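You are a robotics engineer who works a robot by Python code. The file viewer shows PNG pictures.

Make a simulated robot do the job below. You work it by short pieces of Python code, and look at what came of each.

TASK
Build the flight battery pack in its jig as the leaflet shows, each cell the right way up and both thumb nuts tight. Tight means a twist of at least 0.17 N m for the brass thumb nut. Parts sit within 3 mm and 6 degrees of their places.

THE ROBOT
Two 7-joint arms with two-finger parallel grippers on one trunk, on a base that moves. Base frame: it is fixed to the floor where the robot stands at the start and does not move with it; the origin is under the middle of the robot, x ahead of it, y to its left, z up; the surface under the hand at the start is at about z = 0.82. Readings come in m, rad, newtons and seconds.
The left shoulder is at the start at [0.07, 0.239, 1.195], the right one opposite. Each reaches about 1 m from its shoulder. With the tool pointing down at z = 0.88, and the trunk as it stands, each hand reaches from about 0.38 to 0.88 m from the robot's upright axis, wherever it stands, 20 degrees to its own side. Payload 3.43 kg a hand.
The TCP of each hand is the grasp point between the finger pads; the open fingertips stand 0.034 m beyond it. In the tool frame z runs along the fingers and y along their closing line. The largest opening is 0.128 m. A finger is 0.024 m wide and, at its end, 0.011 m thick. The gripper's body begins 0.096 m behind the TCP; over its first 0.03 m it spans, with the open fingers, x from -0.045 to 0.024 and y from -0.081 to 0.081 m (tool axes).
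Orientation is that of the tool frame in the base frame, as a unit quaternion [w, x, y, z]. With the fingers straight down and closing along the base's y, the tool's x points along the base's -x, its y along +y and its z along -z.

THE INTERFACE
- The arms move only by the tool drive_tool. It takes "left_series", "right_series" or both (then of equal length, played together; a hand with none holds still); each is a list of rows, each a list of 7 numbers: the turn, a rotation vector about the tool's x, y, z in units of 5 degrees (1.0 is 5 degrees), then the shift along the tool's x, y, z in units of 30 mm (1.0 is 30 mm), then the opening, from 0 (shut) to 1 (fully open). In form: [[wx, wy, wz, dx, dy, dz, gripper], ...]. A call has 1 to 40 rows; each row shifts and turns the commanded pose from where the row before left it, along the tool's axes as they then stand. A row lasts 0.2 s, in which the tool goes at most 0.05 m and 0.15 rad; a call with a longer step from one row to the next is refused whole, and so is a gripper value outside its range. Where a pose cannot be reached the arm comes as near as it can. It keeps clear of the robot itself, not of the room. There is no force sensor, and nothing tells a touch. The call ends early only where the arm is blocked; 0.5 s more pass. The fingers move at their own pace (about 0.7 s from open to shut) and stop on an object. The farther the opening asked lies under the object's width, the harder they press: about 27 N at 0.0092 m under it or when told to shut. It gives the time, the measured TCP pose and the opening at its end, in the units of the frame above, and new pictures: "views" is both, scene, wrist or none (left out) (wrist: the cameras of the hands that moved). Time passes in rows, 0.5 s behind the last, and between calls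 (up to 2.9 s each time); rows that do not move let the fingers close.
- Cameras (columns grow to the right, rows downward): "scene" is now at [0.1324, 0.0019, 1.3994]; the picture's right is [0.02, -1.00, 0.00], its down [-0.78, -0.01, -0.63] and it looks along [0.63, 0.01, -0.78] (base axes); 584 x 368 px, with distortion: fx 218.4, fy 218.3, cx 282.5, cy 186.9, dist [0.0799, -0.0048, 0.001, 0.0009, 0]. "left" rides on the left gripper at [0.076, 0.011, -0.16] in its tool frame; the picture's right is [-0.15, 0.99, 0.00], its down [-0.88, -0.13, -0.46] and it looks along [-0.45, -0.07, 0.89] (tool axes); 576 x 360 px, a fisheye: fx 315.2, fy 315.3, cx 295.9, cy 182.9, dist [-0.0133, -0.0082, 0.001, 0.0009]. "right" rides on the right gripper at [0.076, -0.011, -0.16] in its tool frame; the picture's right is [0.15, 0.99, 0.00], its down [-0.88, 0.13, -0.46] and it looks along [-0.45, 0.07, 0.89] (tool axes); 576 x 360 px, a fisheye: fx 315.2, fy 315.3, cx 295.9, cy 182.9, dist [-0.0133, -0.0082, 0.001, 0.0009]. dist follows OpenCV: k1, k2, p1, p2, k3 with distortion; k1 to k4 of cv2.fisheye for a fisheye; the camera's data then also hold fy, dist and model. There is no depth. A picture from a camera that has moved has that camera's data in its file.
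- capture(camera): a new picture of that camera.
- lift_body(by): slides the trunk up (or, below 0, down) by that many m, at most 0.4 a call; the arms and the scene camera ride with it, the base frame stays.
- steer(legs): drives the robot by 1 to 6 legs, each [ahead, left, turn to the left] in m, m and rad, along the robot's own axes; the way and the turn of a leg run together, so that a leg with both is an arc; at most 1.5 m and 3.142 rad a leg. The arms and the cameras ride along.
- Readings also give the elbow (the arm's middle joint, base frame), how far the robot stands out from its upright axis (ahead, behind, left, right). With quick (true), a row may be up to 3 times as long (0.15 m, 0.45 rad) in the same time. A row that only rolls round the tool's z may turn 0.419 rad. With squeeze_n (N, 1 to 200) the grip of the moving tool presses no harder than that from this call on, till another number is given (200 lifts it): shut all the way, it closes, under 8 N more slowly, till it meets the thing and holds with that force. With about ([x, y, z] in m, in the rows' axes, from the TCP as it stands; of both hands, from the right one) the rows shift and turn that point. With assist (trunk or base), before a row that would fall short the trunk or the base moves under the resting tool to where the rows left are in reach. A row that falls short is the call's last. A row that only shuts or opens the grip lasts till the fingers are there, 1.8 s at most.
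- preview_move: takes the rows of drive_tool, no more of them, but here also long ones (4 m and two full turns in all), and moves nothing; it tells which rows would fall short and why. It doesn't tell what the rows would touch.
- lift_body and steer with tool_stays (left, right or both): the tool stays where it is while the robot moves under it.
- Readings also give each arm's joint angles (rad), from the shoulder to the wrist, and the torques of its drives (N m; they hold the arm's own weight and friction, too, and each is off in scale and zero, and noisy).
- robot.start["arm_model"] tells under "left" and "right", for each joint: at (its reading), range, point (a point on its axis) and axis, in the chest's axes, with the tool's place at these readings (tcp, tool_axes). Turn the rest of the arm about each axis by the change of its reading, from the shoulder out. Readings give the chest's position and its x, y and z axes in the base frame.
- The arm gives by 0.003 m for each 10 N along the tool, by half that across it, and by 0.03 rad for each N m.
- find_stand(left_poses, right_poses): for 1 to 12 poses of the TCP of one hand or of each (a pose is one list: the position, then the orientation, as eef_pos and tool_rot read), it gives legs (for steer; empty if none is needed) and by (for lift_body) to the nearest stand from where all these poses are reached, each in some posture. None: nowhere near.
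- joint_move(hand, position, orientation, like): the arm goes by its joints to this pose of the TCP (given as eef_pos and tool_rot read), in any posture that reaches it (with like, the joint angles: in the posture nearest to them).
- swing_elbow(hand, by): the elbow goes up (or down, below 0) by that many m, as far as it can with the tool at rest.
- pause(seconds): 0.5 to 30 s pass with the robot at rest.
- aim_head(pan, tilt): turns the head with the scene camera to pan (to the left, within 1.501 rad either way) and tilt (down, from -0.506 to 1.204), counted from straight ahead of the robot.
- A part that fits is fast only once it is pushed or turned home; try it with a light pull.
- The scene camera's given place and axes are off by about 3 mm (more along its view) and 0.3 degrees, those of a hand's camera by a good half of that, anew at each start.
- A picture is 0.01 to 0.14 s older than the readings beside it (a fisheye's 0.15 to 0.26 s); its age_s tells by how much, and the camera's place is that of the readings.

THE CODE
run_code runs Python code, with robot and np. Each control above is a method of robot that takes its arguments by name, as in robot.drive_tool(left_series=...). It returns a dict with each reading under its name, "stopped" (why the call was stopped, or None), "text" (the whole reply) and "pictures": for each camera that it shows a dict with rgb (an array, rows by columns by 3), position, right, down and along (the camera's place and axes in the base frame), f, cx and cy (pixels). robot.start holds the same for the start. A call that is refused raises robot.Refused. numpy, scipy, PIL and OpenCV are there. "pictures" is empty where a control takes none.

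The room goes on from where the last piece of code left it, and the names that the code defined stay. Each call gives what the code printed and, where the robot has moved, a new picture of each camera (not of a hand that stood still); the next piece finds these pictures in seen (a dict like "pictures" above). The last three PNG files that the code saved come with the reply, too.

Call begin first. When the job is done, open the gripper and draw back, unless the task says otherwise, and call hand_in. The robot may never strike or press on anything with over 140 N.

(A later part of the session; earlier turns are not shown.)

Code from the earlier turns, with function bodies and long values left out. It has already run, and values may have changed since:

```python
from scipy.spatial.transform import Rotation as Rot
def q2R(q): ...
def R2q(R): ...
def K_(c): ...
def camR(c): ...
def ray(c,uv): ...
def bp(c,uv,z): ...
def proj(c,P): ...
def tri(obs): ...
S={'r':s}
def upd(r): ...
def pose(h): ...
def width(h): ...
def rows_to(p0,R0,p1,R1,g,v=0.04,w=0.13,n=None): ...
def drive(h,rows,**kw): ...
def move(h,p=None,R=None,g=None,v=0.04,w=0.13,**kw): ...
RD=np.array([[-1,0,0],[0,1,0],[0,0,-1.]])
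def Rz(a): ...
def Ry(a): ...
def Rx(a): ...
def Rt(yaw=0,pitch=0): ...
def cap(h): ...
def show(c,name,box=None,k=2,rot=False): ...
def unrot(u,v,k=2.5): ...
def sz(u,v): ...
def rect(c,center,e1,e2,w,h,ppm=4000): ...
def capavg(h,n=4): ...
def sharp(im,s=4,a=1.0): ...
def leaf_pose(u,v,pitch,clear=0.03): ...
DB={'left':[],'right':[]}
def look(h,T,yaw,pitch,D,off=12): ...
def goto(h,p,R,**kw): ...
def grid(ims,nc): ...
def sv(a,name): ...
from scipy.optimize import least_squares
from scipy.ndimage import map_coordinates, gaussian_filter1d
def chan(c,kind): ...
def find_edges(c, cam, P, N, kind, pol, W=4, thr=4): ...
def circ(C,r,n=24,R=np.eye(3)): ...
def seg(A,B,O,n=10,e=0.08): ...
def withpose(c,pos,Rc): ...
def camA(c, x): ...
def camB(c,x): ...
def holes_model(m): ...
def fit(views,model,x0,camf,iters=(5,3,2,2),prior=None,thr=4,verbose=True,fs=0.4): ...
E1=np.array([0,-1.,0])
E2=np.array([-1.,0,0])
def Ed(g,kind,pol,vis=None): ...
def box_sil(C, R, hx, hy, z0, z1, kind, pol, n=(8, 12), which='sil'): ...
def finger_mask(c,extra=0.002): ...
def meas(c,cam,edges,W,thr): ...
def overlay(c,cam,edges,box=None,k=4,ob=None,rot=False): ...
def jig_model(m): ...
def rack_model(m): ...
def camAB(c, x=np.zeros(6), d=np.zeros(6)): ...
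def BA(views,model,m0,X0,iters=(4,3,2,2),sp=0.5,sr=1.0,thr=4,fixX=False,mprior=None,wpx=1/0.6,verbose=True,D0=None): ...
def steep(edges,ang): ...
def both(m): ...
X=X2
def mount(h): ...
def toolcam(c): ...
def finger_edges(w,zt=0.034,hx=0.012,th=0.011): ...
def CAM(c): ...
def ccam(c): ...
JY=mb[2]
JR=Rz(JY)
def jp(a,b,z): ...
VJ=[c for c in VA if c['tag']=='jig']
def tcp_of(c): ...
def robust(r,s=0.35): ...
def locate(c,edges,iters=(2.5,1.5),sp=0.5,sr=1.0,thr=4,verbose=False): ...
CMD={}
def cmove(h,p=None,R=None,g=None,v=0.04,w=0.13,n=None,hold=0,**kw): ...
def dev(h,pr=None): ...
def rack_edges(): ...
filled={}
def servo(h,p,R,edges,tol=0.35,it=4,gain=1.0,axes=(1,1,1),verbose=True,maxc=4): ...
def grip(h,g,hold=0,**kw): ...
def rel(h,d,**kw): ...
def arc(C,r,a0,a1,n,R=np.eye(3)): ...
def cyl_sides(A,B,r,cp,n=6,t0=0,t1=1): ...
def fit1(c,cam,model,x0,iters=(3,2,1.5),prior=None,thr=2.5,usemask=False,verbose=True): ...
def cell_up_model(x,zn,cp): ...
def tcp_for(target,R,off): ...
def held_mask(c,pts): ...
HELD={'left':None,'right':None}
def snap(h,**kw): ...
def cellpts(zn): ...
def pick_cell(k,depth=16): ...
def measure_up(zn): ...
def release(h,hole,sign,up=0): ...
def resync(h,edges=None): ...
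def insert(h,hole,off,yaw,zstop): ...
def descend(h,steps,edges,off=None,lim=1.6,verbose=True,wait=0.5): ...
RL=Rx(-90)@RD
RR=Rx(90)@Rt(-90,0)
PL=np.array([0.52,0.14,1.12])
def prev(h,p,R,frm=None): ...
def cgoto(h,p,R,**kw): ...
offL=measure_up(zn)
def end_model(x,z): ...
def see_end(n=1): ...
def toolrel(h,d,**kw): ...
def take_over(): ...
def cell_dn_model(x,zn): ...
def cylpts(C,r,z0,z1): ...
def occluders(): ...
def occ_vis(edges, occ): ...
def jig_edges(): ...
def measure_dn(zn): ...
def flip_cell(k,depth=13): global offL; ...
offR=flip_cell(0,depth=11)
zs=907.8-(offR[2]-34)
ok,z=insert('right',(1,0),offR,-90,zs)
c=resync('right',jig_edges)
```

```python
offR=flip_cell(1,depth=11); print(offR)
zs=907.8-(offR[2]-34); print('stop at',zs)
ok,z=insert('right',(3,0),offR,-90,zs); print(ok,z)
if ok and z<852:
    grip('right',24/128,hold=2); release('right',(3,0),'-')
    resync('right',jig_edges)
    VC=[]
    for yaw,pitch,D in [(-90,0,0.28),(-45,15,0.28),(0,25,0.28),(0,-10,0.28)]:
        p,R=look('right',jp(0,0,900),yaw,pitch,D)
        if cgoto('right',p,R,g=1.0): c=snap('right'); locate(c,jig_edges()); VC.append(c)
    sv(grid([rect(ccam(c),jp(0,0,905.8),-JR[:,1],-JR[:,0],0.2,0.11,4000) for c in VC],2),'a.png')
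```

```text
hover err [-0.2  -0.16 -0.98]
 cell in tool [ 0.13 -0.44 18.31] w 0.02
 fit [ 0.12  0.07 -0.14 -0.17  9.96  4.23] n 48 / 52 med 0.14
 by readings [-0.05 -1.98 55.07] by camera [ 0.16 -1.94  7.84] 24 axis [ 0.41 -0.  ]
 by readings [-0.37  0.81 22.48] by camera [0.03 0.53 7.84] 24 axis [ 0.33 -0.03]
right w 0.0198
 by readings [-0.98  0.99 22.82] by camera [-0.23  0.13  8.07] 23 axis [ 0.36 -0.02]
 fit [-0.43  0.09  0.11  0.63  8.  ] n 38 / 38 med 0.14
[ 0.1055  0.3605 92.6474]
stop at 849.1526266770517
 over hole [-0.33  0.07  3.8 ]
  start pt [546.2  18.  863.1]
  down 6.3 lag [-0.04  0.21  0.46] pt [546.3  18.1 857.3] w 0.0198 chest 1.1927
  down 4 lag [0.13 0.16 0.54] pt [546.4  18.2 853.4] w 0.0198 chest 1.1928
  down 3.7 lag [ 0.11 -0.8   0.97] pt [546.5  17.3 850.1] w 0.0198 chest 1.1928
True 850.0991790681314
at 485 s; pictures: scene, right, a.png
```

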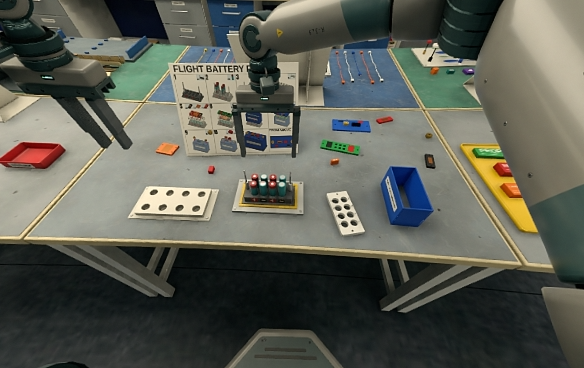

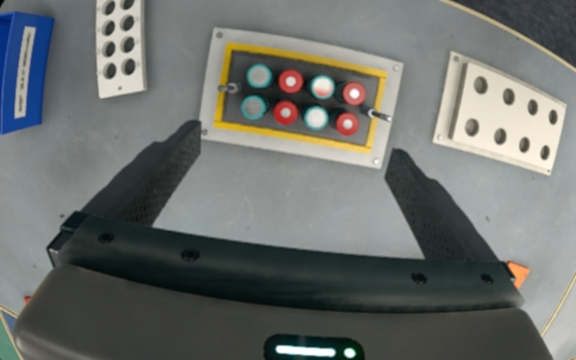

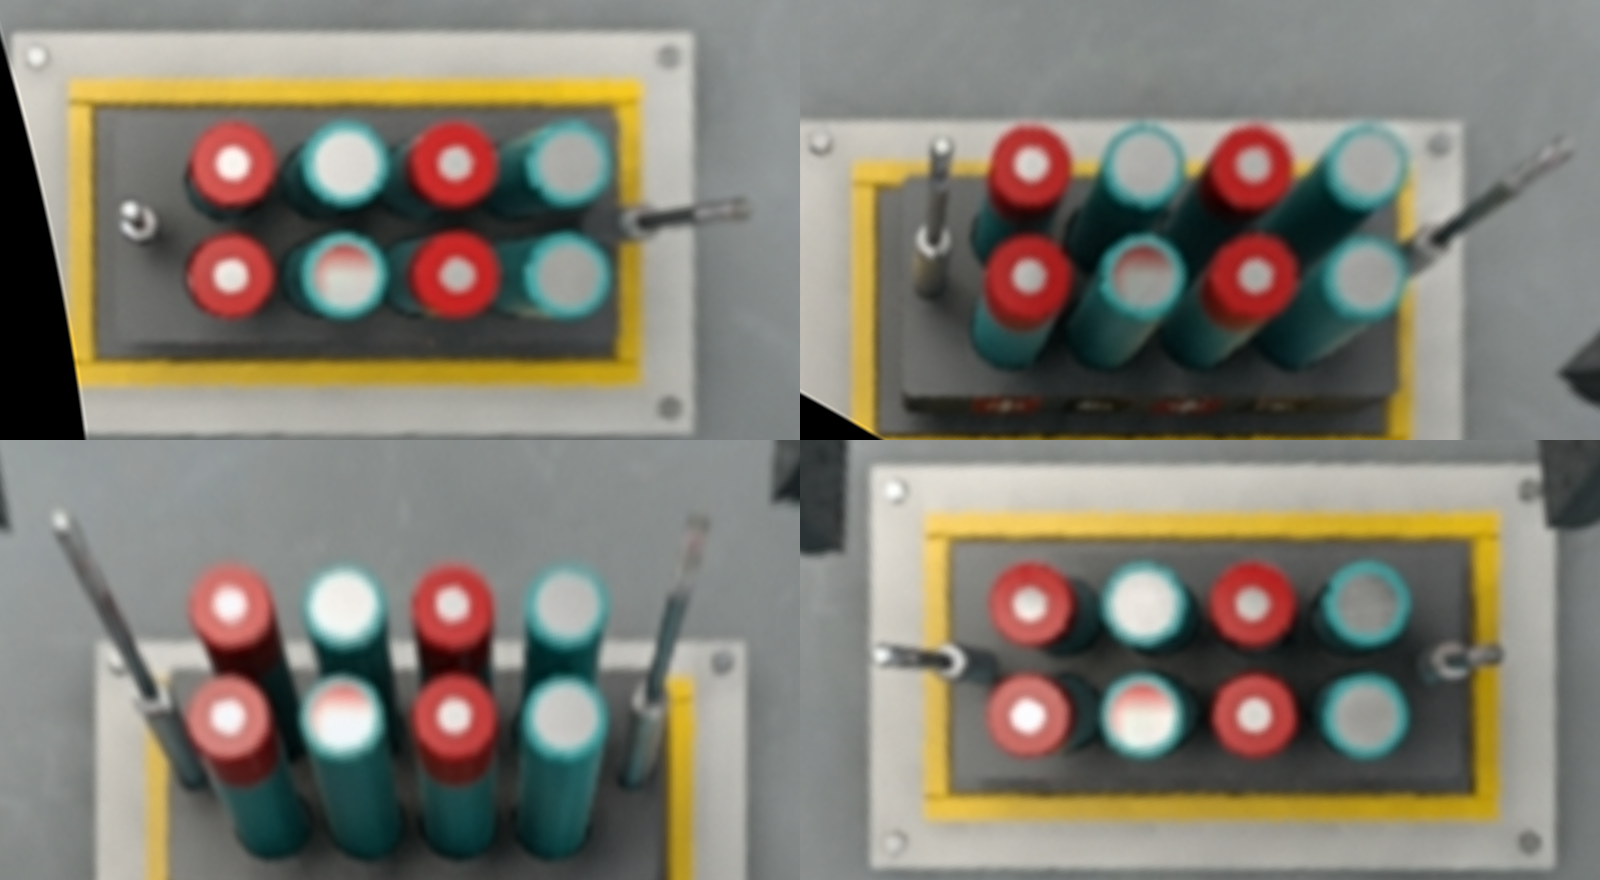

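```python
def fitN(views,model,x0,iters=(3,2,1.5),prior=None,thr=3,verbose=True,camf=None,ps=20):
    camf=camf or CAM
    x=np.array(x0,float);x0=x.copy(); cams=[camf(c) for c in views]
    for W in iters:
        obs=[meas(c,cam,model(x,cam['position']),W,thr) for c,cam in zip(views,cams)]
        def f(x):
            rr=[]
            for cam,(e,nn,ok) in zip(cams,obs):
                if ok.any():
                    P=np.concatenate([k['P'] for k in model(x,cam['position'])])[ok]; rr.append(((proj(cam,P)-e[ok])*nn[ok]).sum(1))
            return np.r_[robust(np.concatenate(rr)),prior(x) if prior else [],(x-x0)/ps]
        sol=least_squares(f,x,method='lm'); x=sol.x
    n=sum(o[2].sum() for o in obs)
    if verbose: print(' fit',np.round(x,2),'sd',np.round(np.sqrt(np.diag(np.linalg.inv(sol.jac.T@sol.jac))),2),'n',n,'med',np.round(np.median(np.abs(f(x)[:n]))*0.6,2))
    return x,obs
TOP={}
for k,sg in filled.items():
    a,b=(k[1]-.5)*28,(1.5-k[0])*28
    x,_=fitN(VC,lambda x,cp:[Ed(circ(jp(*x[:3]),x[3]*1e-3,20),'red' if sg=='+' else 'teal',1)],[a,b,905.8,4.1 if sg=='+' else 8],verbose=False,iters=(2,1.5))
    TOP[k]=x; print(k,sg,np.round(x-[a,b,0,0],2))
def rod_model(x,cp,z0=897,z1=925):
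    return [Ed(g,'l',1) for g in cyl_sides(jp(x[0],x[1],z0),jp(x[0],x[1],z1),x[2]*1e-3,cp,8)]
VJ2=[c for c in VJ if c['position'][2]<1.2]
for b in(66,-66): fitN(VJ2,lambda x,cp:rod_model(x,cp),[0,b,2.3],iters=(2,1.5))
# spacer views
SPC=np.array([0.5,-0.185,0.825]); VS=[c for c in DB['right'] if c['tag']=='spacer']
cgoto('right',[0.55,-0.1,1.05],Rt(0,0))
for yaw,pitch,D in [(-20,20,0.28),(-80,15,0.28),(-170,5,0.27)]:
    p,R=look('right',SPC,yaw,pitch,D); print(p)
    if cgoto('right',p+[0,0,0.05],R) and cgoto('right',p,R): c=snap('right',tag='spacer'); locate(c,jig_edges()); VS.append(c); rel('right',(0,0,50))
sv(grid([rect(ccam(c),[0.5,-0.185,0.83],E1,E2,0.13,0.2,4000) for c in VS],4),'a.png')
```

```text
(2, 1) + [ -0.1    0.68 905.84   4.07]
(2, 0) + [  0.04   0.18 905.92   4.12]
(0, 1) + [ -0.12   0.16 905.99   4.11]
(0, 0) + [ -0.18   0.77 906.04   4.01]
(1, 1) - [ -0.09  -0.13 905.21   7.54]
(3, 1) - [ -0.06  -0.05 905.21   7.39]
(1, 0) - [ -0.06   0.32 905.86   7.82]
(3, 0) - [ -0.17   0.46 905.45   7.65]
 fit [-0.13 65.64  2.1 ] sd [0.05 0.06 0.04] n 296 med 0.18
 fit [ -0.1  -65.84   2.09] sd [0.06 0.07 0.04] n 272 med 0.2
[ 0.4781 -0.1802  0.9381]
[ 0.4949 -0.1734  0.9396]
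locate: few edges
[ 0.489  -0.1844  0.9304]
at 501 s; pictures: scene, right
```

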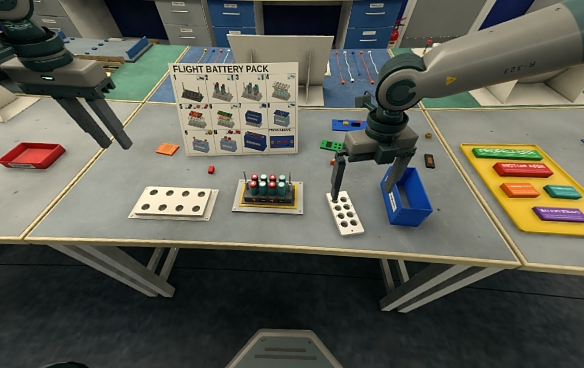

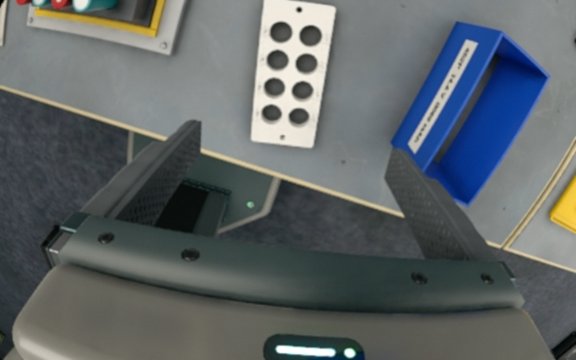

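```python
print(len(VS))
sv(grid([rect(ccam(c),[0.5,-0.185,0.83],E1,E2,0.11,0.2,4000) for c in VS],4),'sp.png')
import os; print(os.listdir('.'))
```

```text
4
['now.json', '.link', '.new', 'a.png', '.mark', 'c.png', '.shown', 'sp.png', 'printed.txt', 'pics', 'b.png']
at 501 s; pictures: sp.png
```

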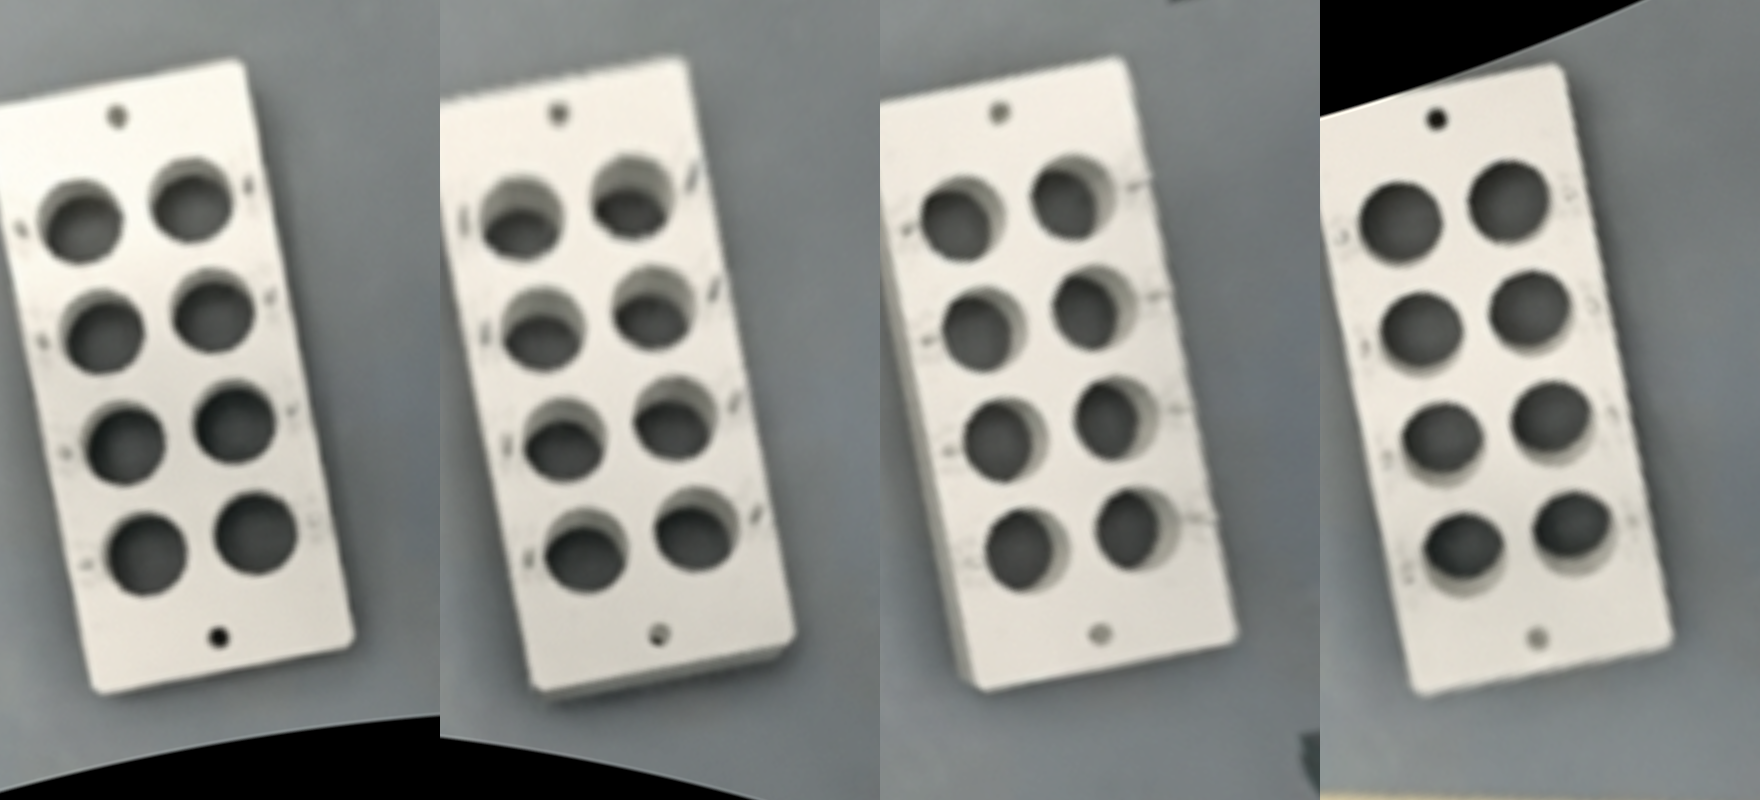

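```python
def spacer_edges(C,R,hx=33.5,hy=75,rr=10.5,bs=66,rs=2.7,cp=None,th=12,holes=True):
    # C: centre of the top face, R: local axes (x across, y along, z up)
    out=box_sil(C,R,hx*1e-3,hy*1e-3,-th*1e-3,0,'l',-1,n=(12,8),which='top')
    if holes:
        for i in range(4):
            for j in range(2): out.append(Ed(circ(C+R@np.array([(j-.5)*28,(1.5-i)*28,0])*1e-3,rr*1e-3,16,R),'l',1))
    for b in(bs,-bs): out.append(Ed(circ(C+R@np.array([0,b,0])*1e-3,rs*1e-3,12,R),'l',1))
    return out
xs,obs=fitN(VS,lambda x,cp:spacer_edges(x[:3]*1e-3,Rz(x[3]),*x[4:]),[506,-173,832,-79,33.5,75,10.5,66,2.7],iters=(4,3,2,1.5))
sv(grid([overlay(c,CAM(c),spacer_edges(xs[:3]*1e-3,Rz(xs[3]),*xs[4:]),k=4,ob=o) for c,o in zip(VS,obs)],2),'sp2.png')
```

```text
fit [ 505.61 -172.07  831.38  -79.     33.3    74.18   10.5    65.87    2.47] sd [0.04 0.04 0.09 0.05 0.08 0.09 0.03 0.11 0.08] n 731 med 0.19
at 501 s; pictures: sp2.png
```

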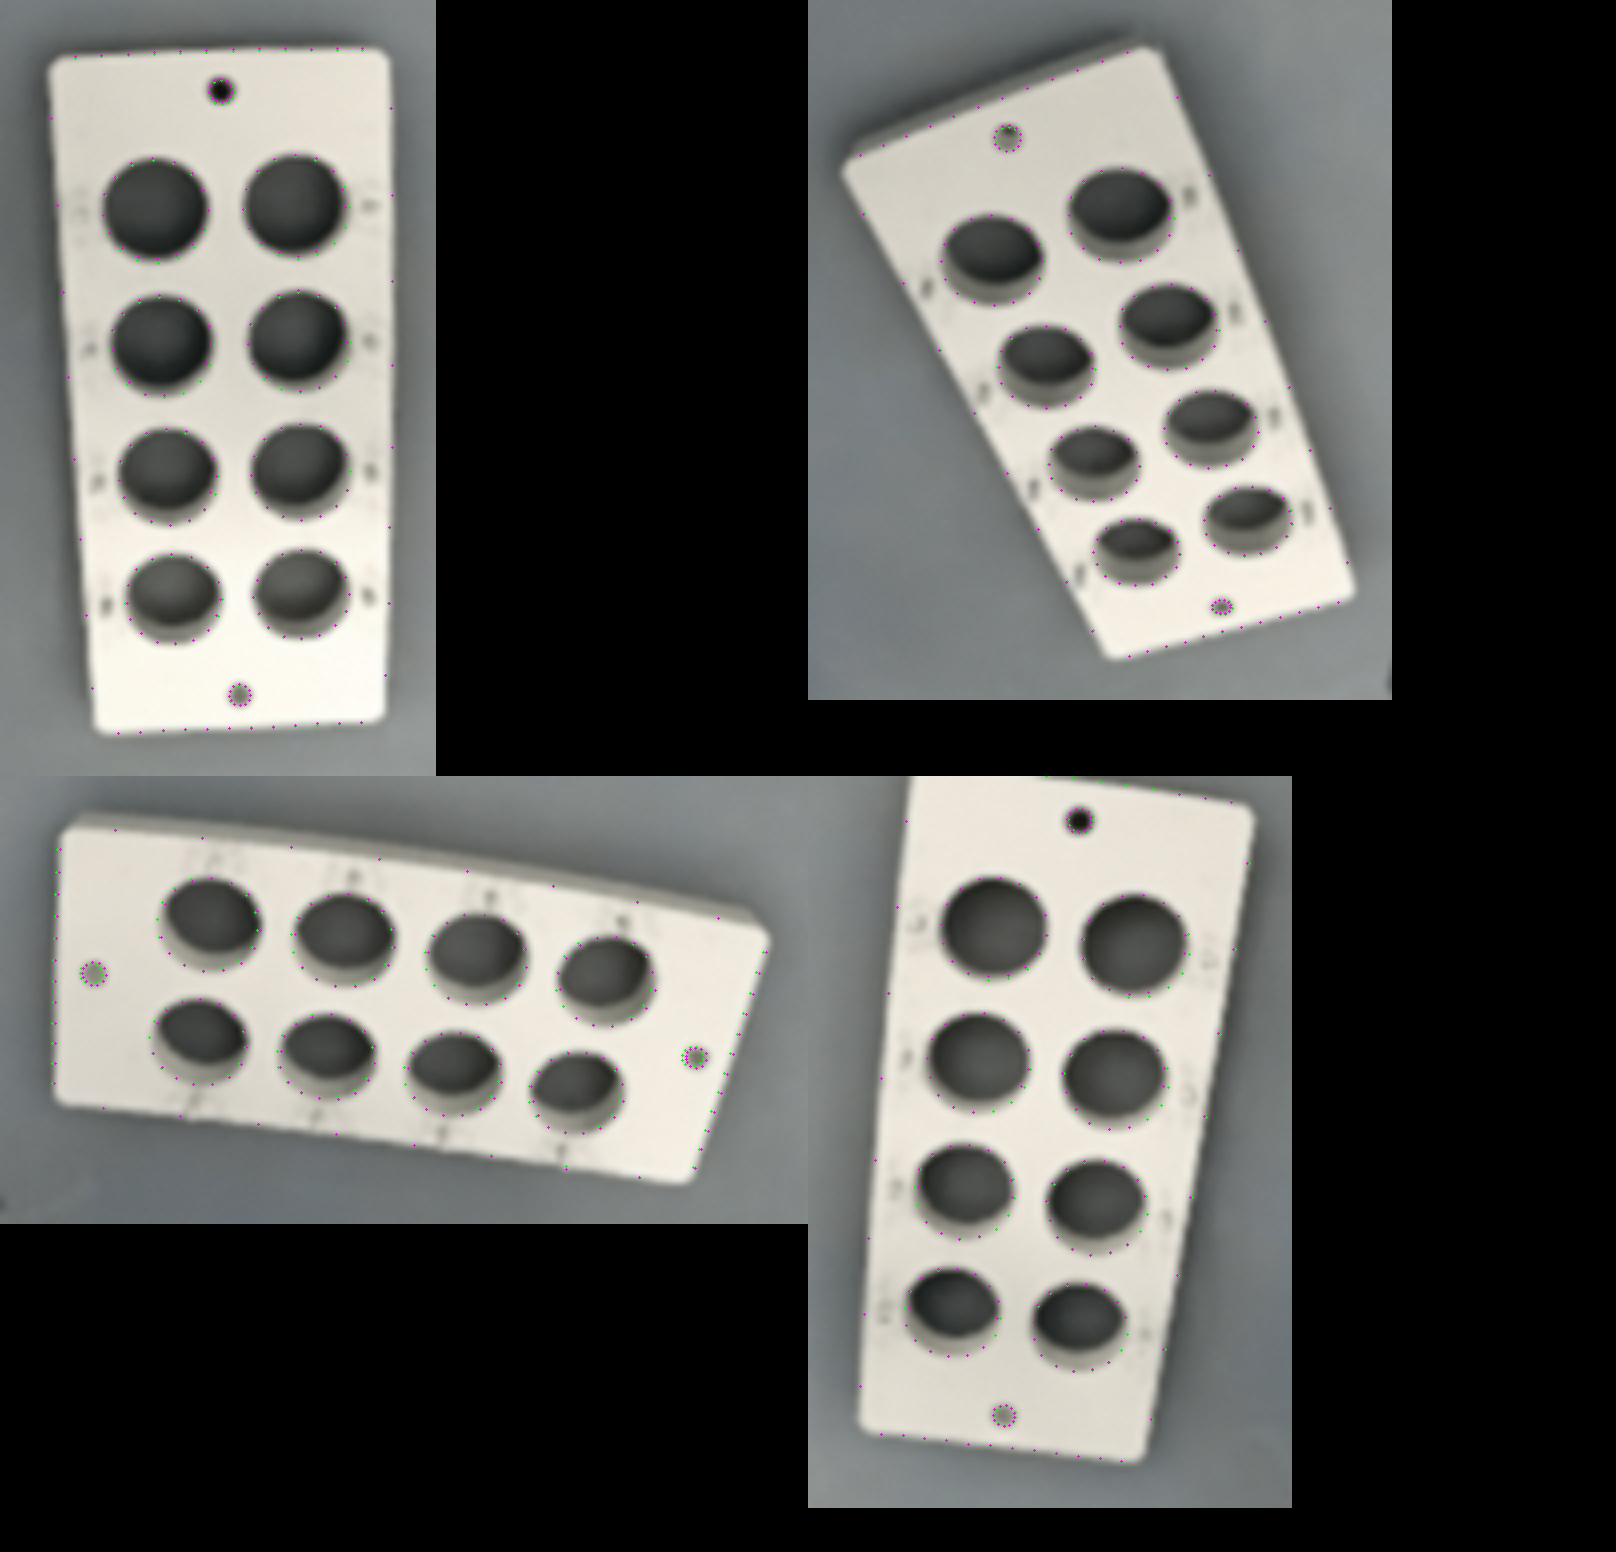

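```python
TZ=0.8194
SPf=lambda C,R:spacer_edges(C,R,*xs[4:])
C0,R0p=xs[:3]*1e-3,Rz(xs[3])
R=Rt(xs[3]+90,0); pg=np.array([C0[0],C0[1],TZ+0.0015+0.034])
resync('right')
assert cgoto('right',pg+[0,0,0.12],Rt(-80,0),g=85/128)
assert cgoto('right',pg+[0,0,0.10],R)
cmove('right',pg+[0,0,0.03]); cmove('right',pg+[0,0,0.016],v=0.01)
ed=lambda:SPf(C0,R0p)
c,pe,Re=servo('right',pg+[0,0,0.016],R,ed,tol=0.5,it=3,gain=0.8); CMD['right']=(pe,Re)
cmove('right',np.r_[pe[:2],pg[2]],v=0.005)
c=snap('right'); pe,Re=locate(c,ed(),verbose=True); print((pe-pg)*1e3)
sv(overlay(c,CAM(c),ed(),k=4,ob=c['ob']),'sp3.png')
```

```text
locate: few edges
  servo right err mm [-0.99 -1.37 -2.23] deg [ 0.08  0.24 -0.12] n 0 d [0. 0. 0.]
locate: few edges
  servo right err mm [-0.75 -1.41 -1.64] deg [ 0.3   0.34 -0.27] n 0 d [0. 0. 0.]
locate: few edges
  servo right err mm [-1.   -1.37 -1.83] deg [-0.02  0.22  0.  ] n 0 d [0. 0. 0.]
locate: few edges
  servo right err mm [-0.58 -0.84 -2.1 ] deg [ 0.03  0.53 -0.15] n 0 d [0. 0. 0.]
locate: few edges
Traceback (most recent call last):
  File "code45", line 13, in <module>
    c=snap('right'); pe,Re=locate(c,ed(),verbose=True); print((pe-pg)*1e3)
                           ~~~~~~^^^^^^^^^^^^^^^^^^^^^
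  File "code22", line 18, in locate
    if verbose: print(' locate',np.round(d,2),ok.sum(),'med',np.round(np.median(np.abs(f(d)[:-6]))*0.6,2))
                                                                                       ^
UnboundLocalError: cannot access local variable 'f' where it is not associated with a value
at 515 s; pictures: scene, right
```

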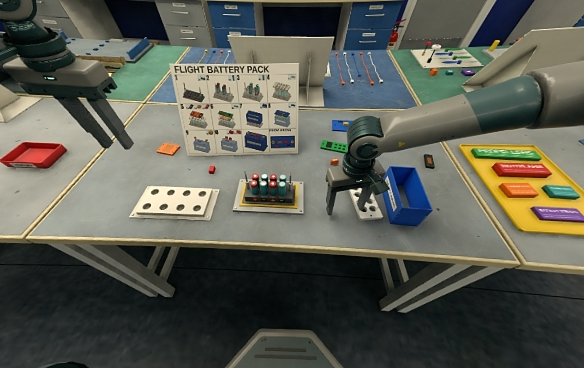

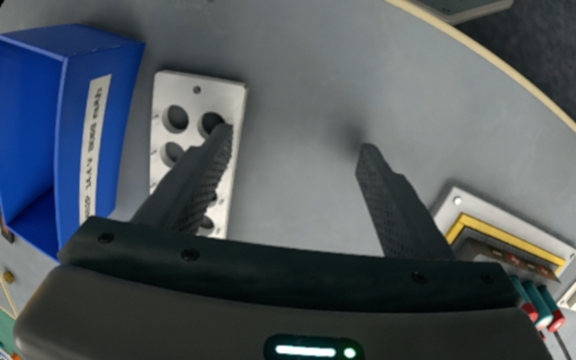

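```python
print(S['r']['text']); print(CMD['right'], pg, xs)
L=DB['right'][-7:]
for c in L: print(c['p'],np.round(Rot.from_matrix(c['R']@RD.T).as_euler('zyx',degrees=True),1),c['w'],c['q'])
sv(grid([c['rgb'] for c in L],3),'dbg.png')
show(seen['scene'],'dbg2.png',(290,130,450,250),8)
```

```text
clock: 514.7
left_eef_pos: [0.5383, 0.4022, 1.0814]
left_tool_rot: [0.0, 0.016, 1.0, 0.0]
left_gripper_width: 0.0358
left_joint angles: [1.497, 1.077, -1.124, 1.881, -1.485, 1.946, -2.363]
left_joint torques: [17.7, 0.22, 8.5, 0.56, 0.01, -0.06, 0.12]
left_elbow: [0.2973, 0.6038, 1.189]
right_eef_pos: [0.5056, -0.1692, 0.8705]
right_tool_rot: [0.003, -0.093, 0.995, -0.028]
right_gripper_width: 0.0843
right_joint angles: [1.73, 0.616, -2.047, 2.084, -1.667, 1.223, -1.871]
right_joint torques: [4.23, 2.68, -7.08, -3.42, 0.0, -1.17, 0.11]
right_elbow: [0.4341, -0.4633, 1.2382]
trunk travel left (down, up): [-0.674, 0.266]
robot x, y, heading: [-0.0009, -0.003, -0.004]
stands out: [0.595, 0.299, 0.689, 0.541]
chest position: [0.0004, 0.0034, 1.1954]
chest axes: [[1.0, 0.0, 0.0], [0.0, 1.0, -0.003], [0.0, 0.003, 1.0]]
head pan, tilt: [0.019, 0.887]
(array([ 0.5062, -0.1712,  0.8549]), array([[-0.9811, -0.1934,  0.0092],
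       [-0.1935,  0.9811, -0.0005],
       [-0.0089, -0.0022, -1.    ]])) [ 0.5056 -0.1721  0.8549] [ 505.6069 -172.0717  831.3817  -78.9988   33.3038   74.1834   10.4985   65.8736    2.4675]
[ 0.4886 -0.185   0.9292] [-170.     5.    -1.1] 0.1277 [ 1.979  0.623 -2.197  2.117 -1.379  1.121  1.15 ]
[ 0.488  -0.1863  0.9804] [-170.     5.    -1.1] 0.1277 [ 2.056  0.648 -2.143  2.121 -1.279  1.196  1.114]
[ 0.5065 -0.1703  0.8733] [11.  -0.2 -0.1] 0.0842 [ 1.737  0.651 -2.04   2.098 -1.649  1.187 -1.902]
[ 0.5063 -0.1702  0.873 ] [11.2 -0.3 -0.3] 0.0842 [ 1.737  0.648 -2.04   2.1   -1.656  1.189 -1.897]
[ 0.5066 -0.1706  0.8732] [11.  -0.2  0. ] 0.0842 [ 1.735  0.653 -2.039  2.1   -1.653  1.185 -1.901]
[ 0.5063 -0.1707  0.8731] [11.1 -0.5  0. ] 0.0836 [ 1.735  0.654 -2.039  2.103 -1.66   1.187 -1.899]
[ 0.5056 -0.1692  0.8705] [10.7 -0.6 -3.2] 0.0843 [ 1.73   0.616 -2.047  2.084 -1.667  1.223 -1.871]
at 515 s; pictures: dbg.png, dbg2.png
```

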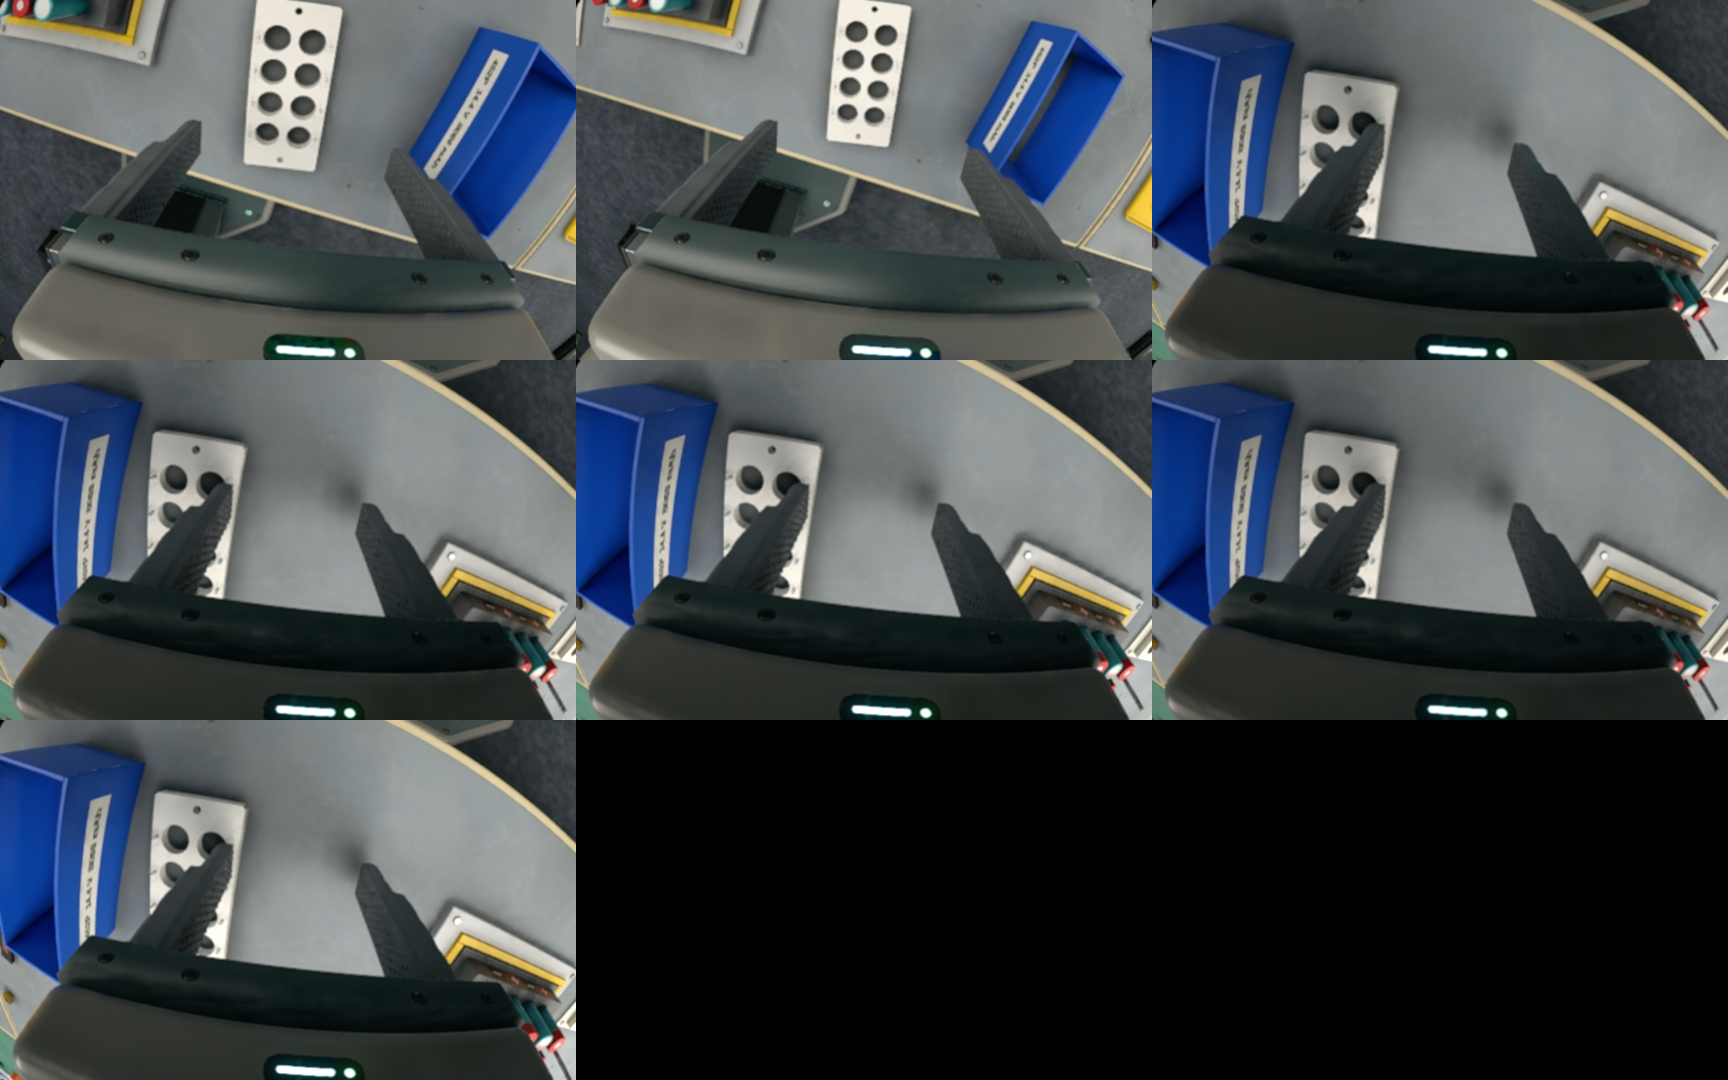

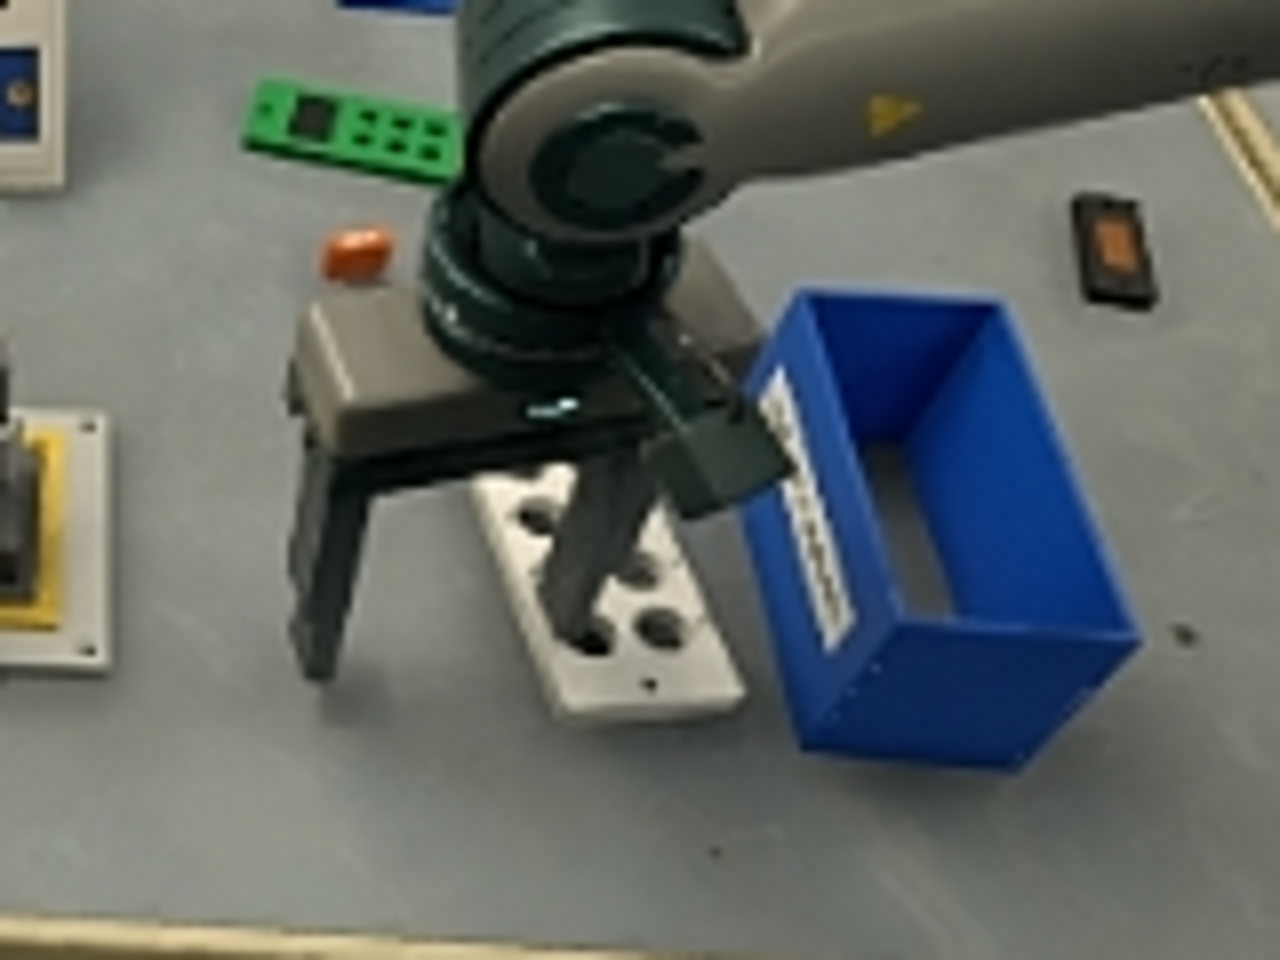

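```python
rel('right',(0,0,45),v=0.01); rel('right',(0,0,70),v=0.03)
class Lost(Exception): pass
def locate(c,edges,iters=(2.5,1.5),sp=0.5,sr=1.0,thr=4,verbose=False,need=12,frac=0.5):
    d=np.zeros(6); P_all=np.concatenate([k['P'] for k in edges])
    for W in iters:
        cam=camAB(c,X[c['h']],d)
        e,nn,ok=meas(c,cam,edges,W,thr); P=P_all[ok]
        if ok.sum()<max(need,1): raise Lost('few edges %d'%ok.sum())
        f=lambda d:np.r_[robust(((proj(camAB(c,X[c['h']],d),P)-e[ok])*nn[ok]).sum(1)),d/np.array([sp]*3+[sr]*3)]
        d=least_squares(f,d,method='lm').x
    u=proj(cam,P_all); vis=np.concatenate([np.ones(len(k['P']),bool)&(k['vis'](cam['position']) if k['vis'] is not None else True) for k in edges])
    vis&=(u[:,0]>3)&(u[:,0]<572)&(u[:,1]>3)&(u[:,1]<356); vis&=map_coordinates(c['mask'].astype(np.float32),[u[:,1],u[:,0]],order=0,mode='nearest')>0.5
    c['d']=d; c['ob']=(e,nn,ok); med=np.median(np.abs(f(d)[:-6]))*0.6
    if verbose: print(' locate',np.round(d,2),ok.sum(),'of',vis.sum(),'med',np.round(med,2))
    if ok.sum()<frac*vis.sum() or med>0.42: raise Lost('poor match %d of %d, med %.2f'%(ok.sum(),vis.sum(),med))
    return tcp_of(c)
c=resync('right'); print(S['r']['text'],CMD['right'])
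cgoto('right',[0.53,-0.23,0.975],Rt(11,0))
c=snap('right',tag='sp'); 
sv(rect(ccam(c),[0.51,-0.23,0.8314],E1,E2,0.2,0.2,4000),'sp4.png')
```

```text
clock: 518.4
left_eef_pos: [0.5405, 0.4006, 1.0797]
left_tool_rot: [-0.001, 0.016, 1.0, 0.001]
left_gripper_width: 0.0358
left_joint angles: [1.499, 1.082, -1.121, 1.887, -1.482, 1.946, -2.363]
left_joint torques: [16.7, 1.68, 9.07, 0.91, -0.09, -0.14, -0.03]
left_elbow: [0.2979, 0.6027, 1.1941]
right_eef_pos: [0.5068, -0.1738, 0.9622]
right_tool_rot: [-0.004, -0.092, 0.996, 0.005]
right_gripper_width: 0.0846
right_joint angles: [1.887, 0.686, -1.963, 2.117, -1.449, 1.281, -1.96]
right_joint torques: [22.86, -0.77, 7.32, -1.37, -0.17, 0.26, 0.22]
right_elbow: [0.4072, -0.4865, 1.2902]
trunk travel left (down, up): [-0.674, 0.266]
robot x, y, heading: [-0.0009, -0.003, -0.004]
stands out: [0.597, 0.299, 0.687, 0.566]
chest position: [0.0047, 0.0018, 1.1929]
chest axes: [[1.0, 0.0, -0.0038], [0.0, 1.0, -0.0008], [0.0038, 0.0008, 1.0]]
head pan, tilt: [0.019, 0.887] (array([ 0.5069, -0.1741,  0.9622]), array([[-0.983 , -0.1833, -0.0087],
       [-0.1834,  0.983 ,  0.008 ],
       [ 0.0071,  0.0095, -0.9999]]))
at 520 s; pictures: scene, right, sp4.png
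```

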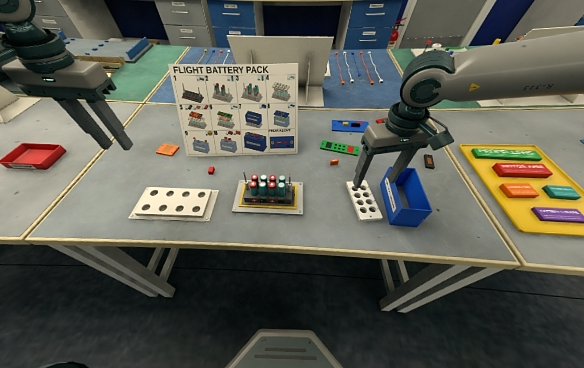

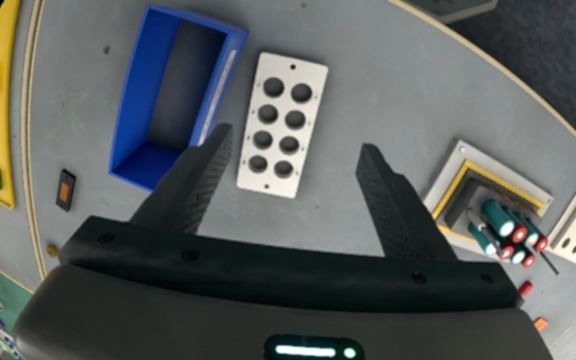

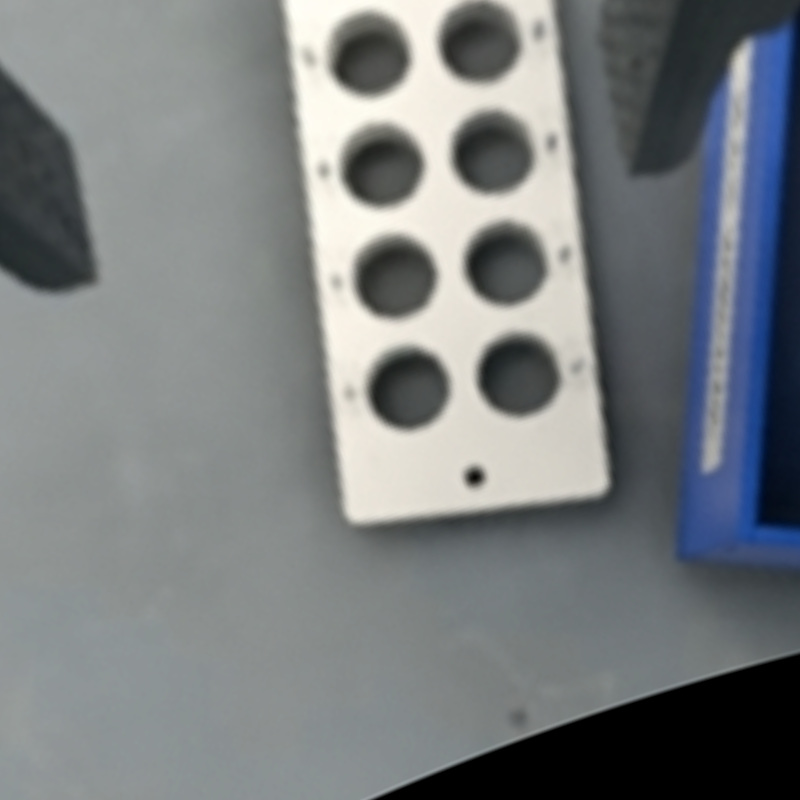

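```python
VS2=[c]
for yaw,pitch,D in [(0,20,0.34),(-85,0,0.34),(-170,5,0.34),(-90,-15,0.34)]:
    p,R=look('right',[0.54,-0.3,0.86],yaw,pitch,D)
    if cgoto('right',p,R,g=1.0): VS2.append(snap('right',tag='sp'))
xs2,obs=fitN(VS2,lambda x,cp:spacer_edges(x[:3]*1e-3,Rz(x[3]),*xs[4:]),[556,-241,831.4,-83.3],iters=(4,3,2,1.5))
sv(grid([rect(ccam(c),[0.54,-0.32,0.91],E1,E2,0.22,0.24,2500) for c in VS2],3),'sp5.png')
```

```text
fit [ 555.86 -240.84  831.92  -83.32] sd [0.06 0.05 0.14 0.06] n 937 med 0.24
at 533 s; pictures: scene, right, sp5.png
```

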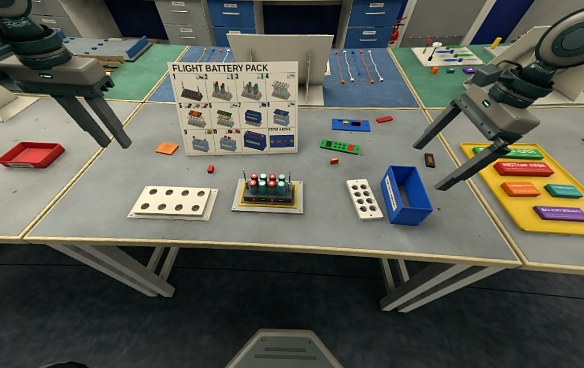

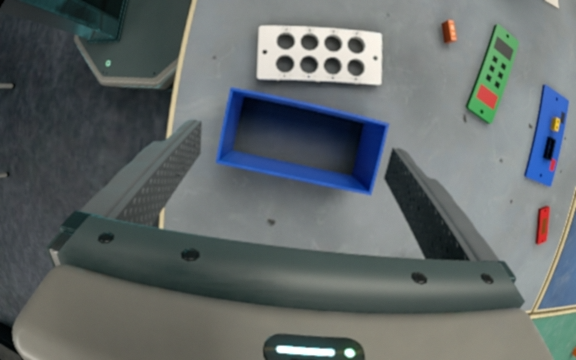

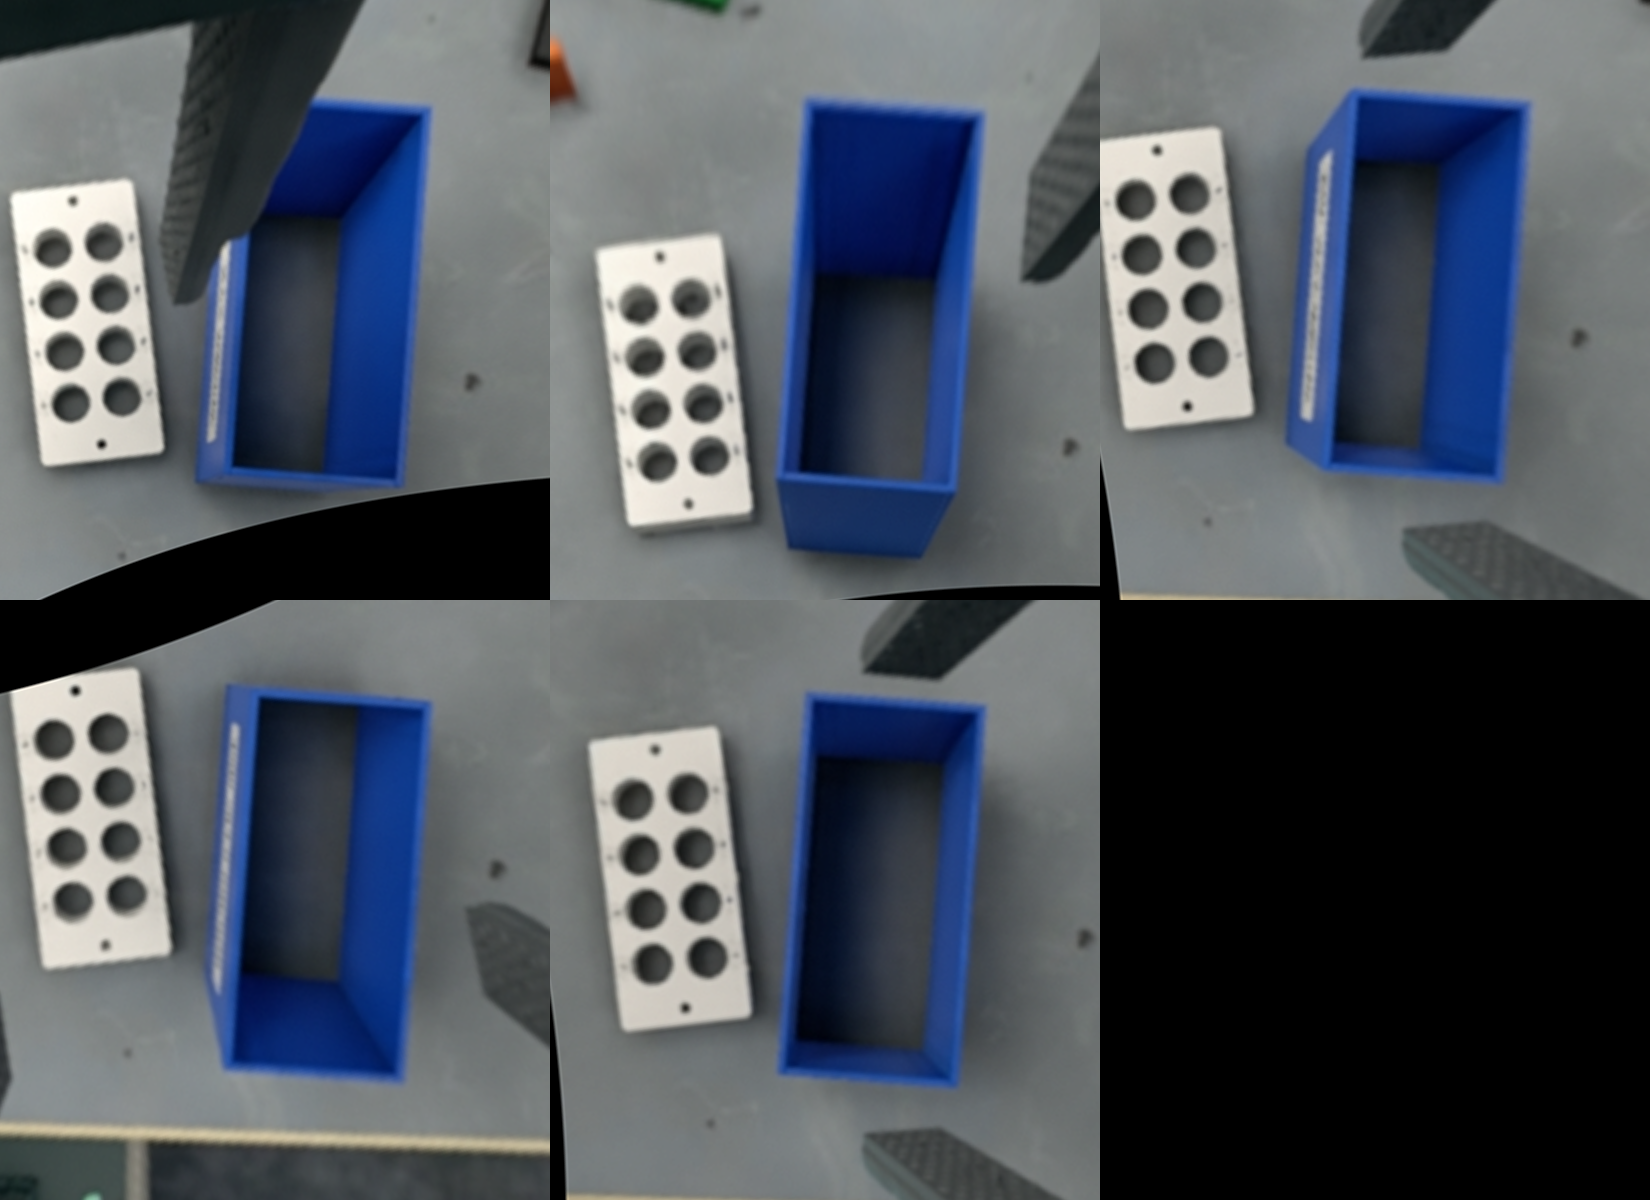

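```python
def case_edges(C,R,hx,hy,H): return box_sil(C,R,hx*1e-3,hy*1e-3,-H*1e-3,0,'blu',-1,n=(12,8))
xc,obs=fitN(VS2,lambda x,cp:case_edges(x[:3]*1e-3,Rz(x[3]),x[4],x[5],x[6]),[543,-341,906,-94.3,36.5,78,87],iters=(6,4,2,1.5))
sv(grid([overlay(c,CAM(c),case_edges(xc[:3]*1e-3,Rz(xc[3]),*xc[4:]),k=3,ob=o) for c,o in zip(VS2,obs)],3),'cs.png')
C0,R0p=xs2[:3]*1e-3,Rz(xs2[3])
for along in(-12,0,12,30):
    q=C0+R0p@np.array([33.3,along,0])*1e-3
    print(along,q,((q-xc[:3]*1e-3)@Rz(xc[3]))[0]*1e3+xc[4])
```

```text
fit [ 544.61 -342.11  907.54  -94.26   36.32   76.99   88.31] sd [0.11 0.12 0.32 0.12 0.14 0.16 0.99] n 177 med 0.19
-12 [ 0.5478 -0.2753  0.8319] -30.526078670296492
0 [ 0.5597 -0.2739  0.8319] -32.803839694728815
12 [ 0.5716 -0.2725  0.8319] -35.081600719161095
30 [ 0.5895 -0.2704  0.8319] -38.498242255809565
at 533 s; pictures: cs.png
```

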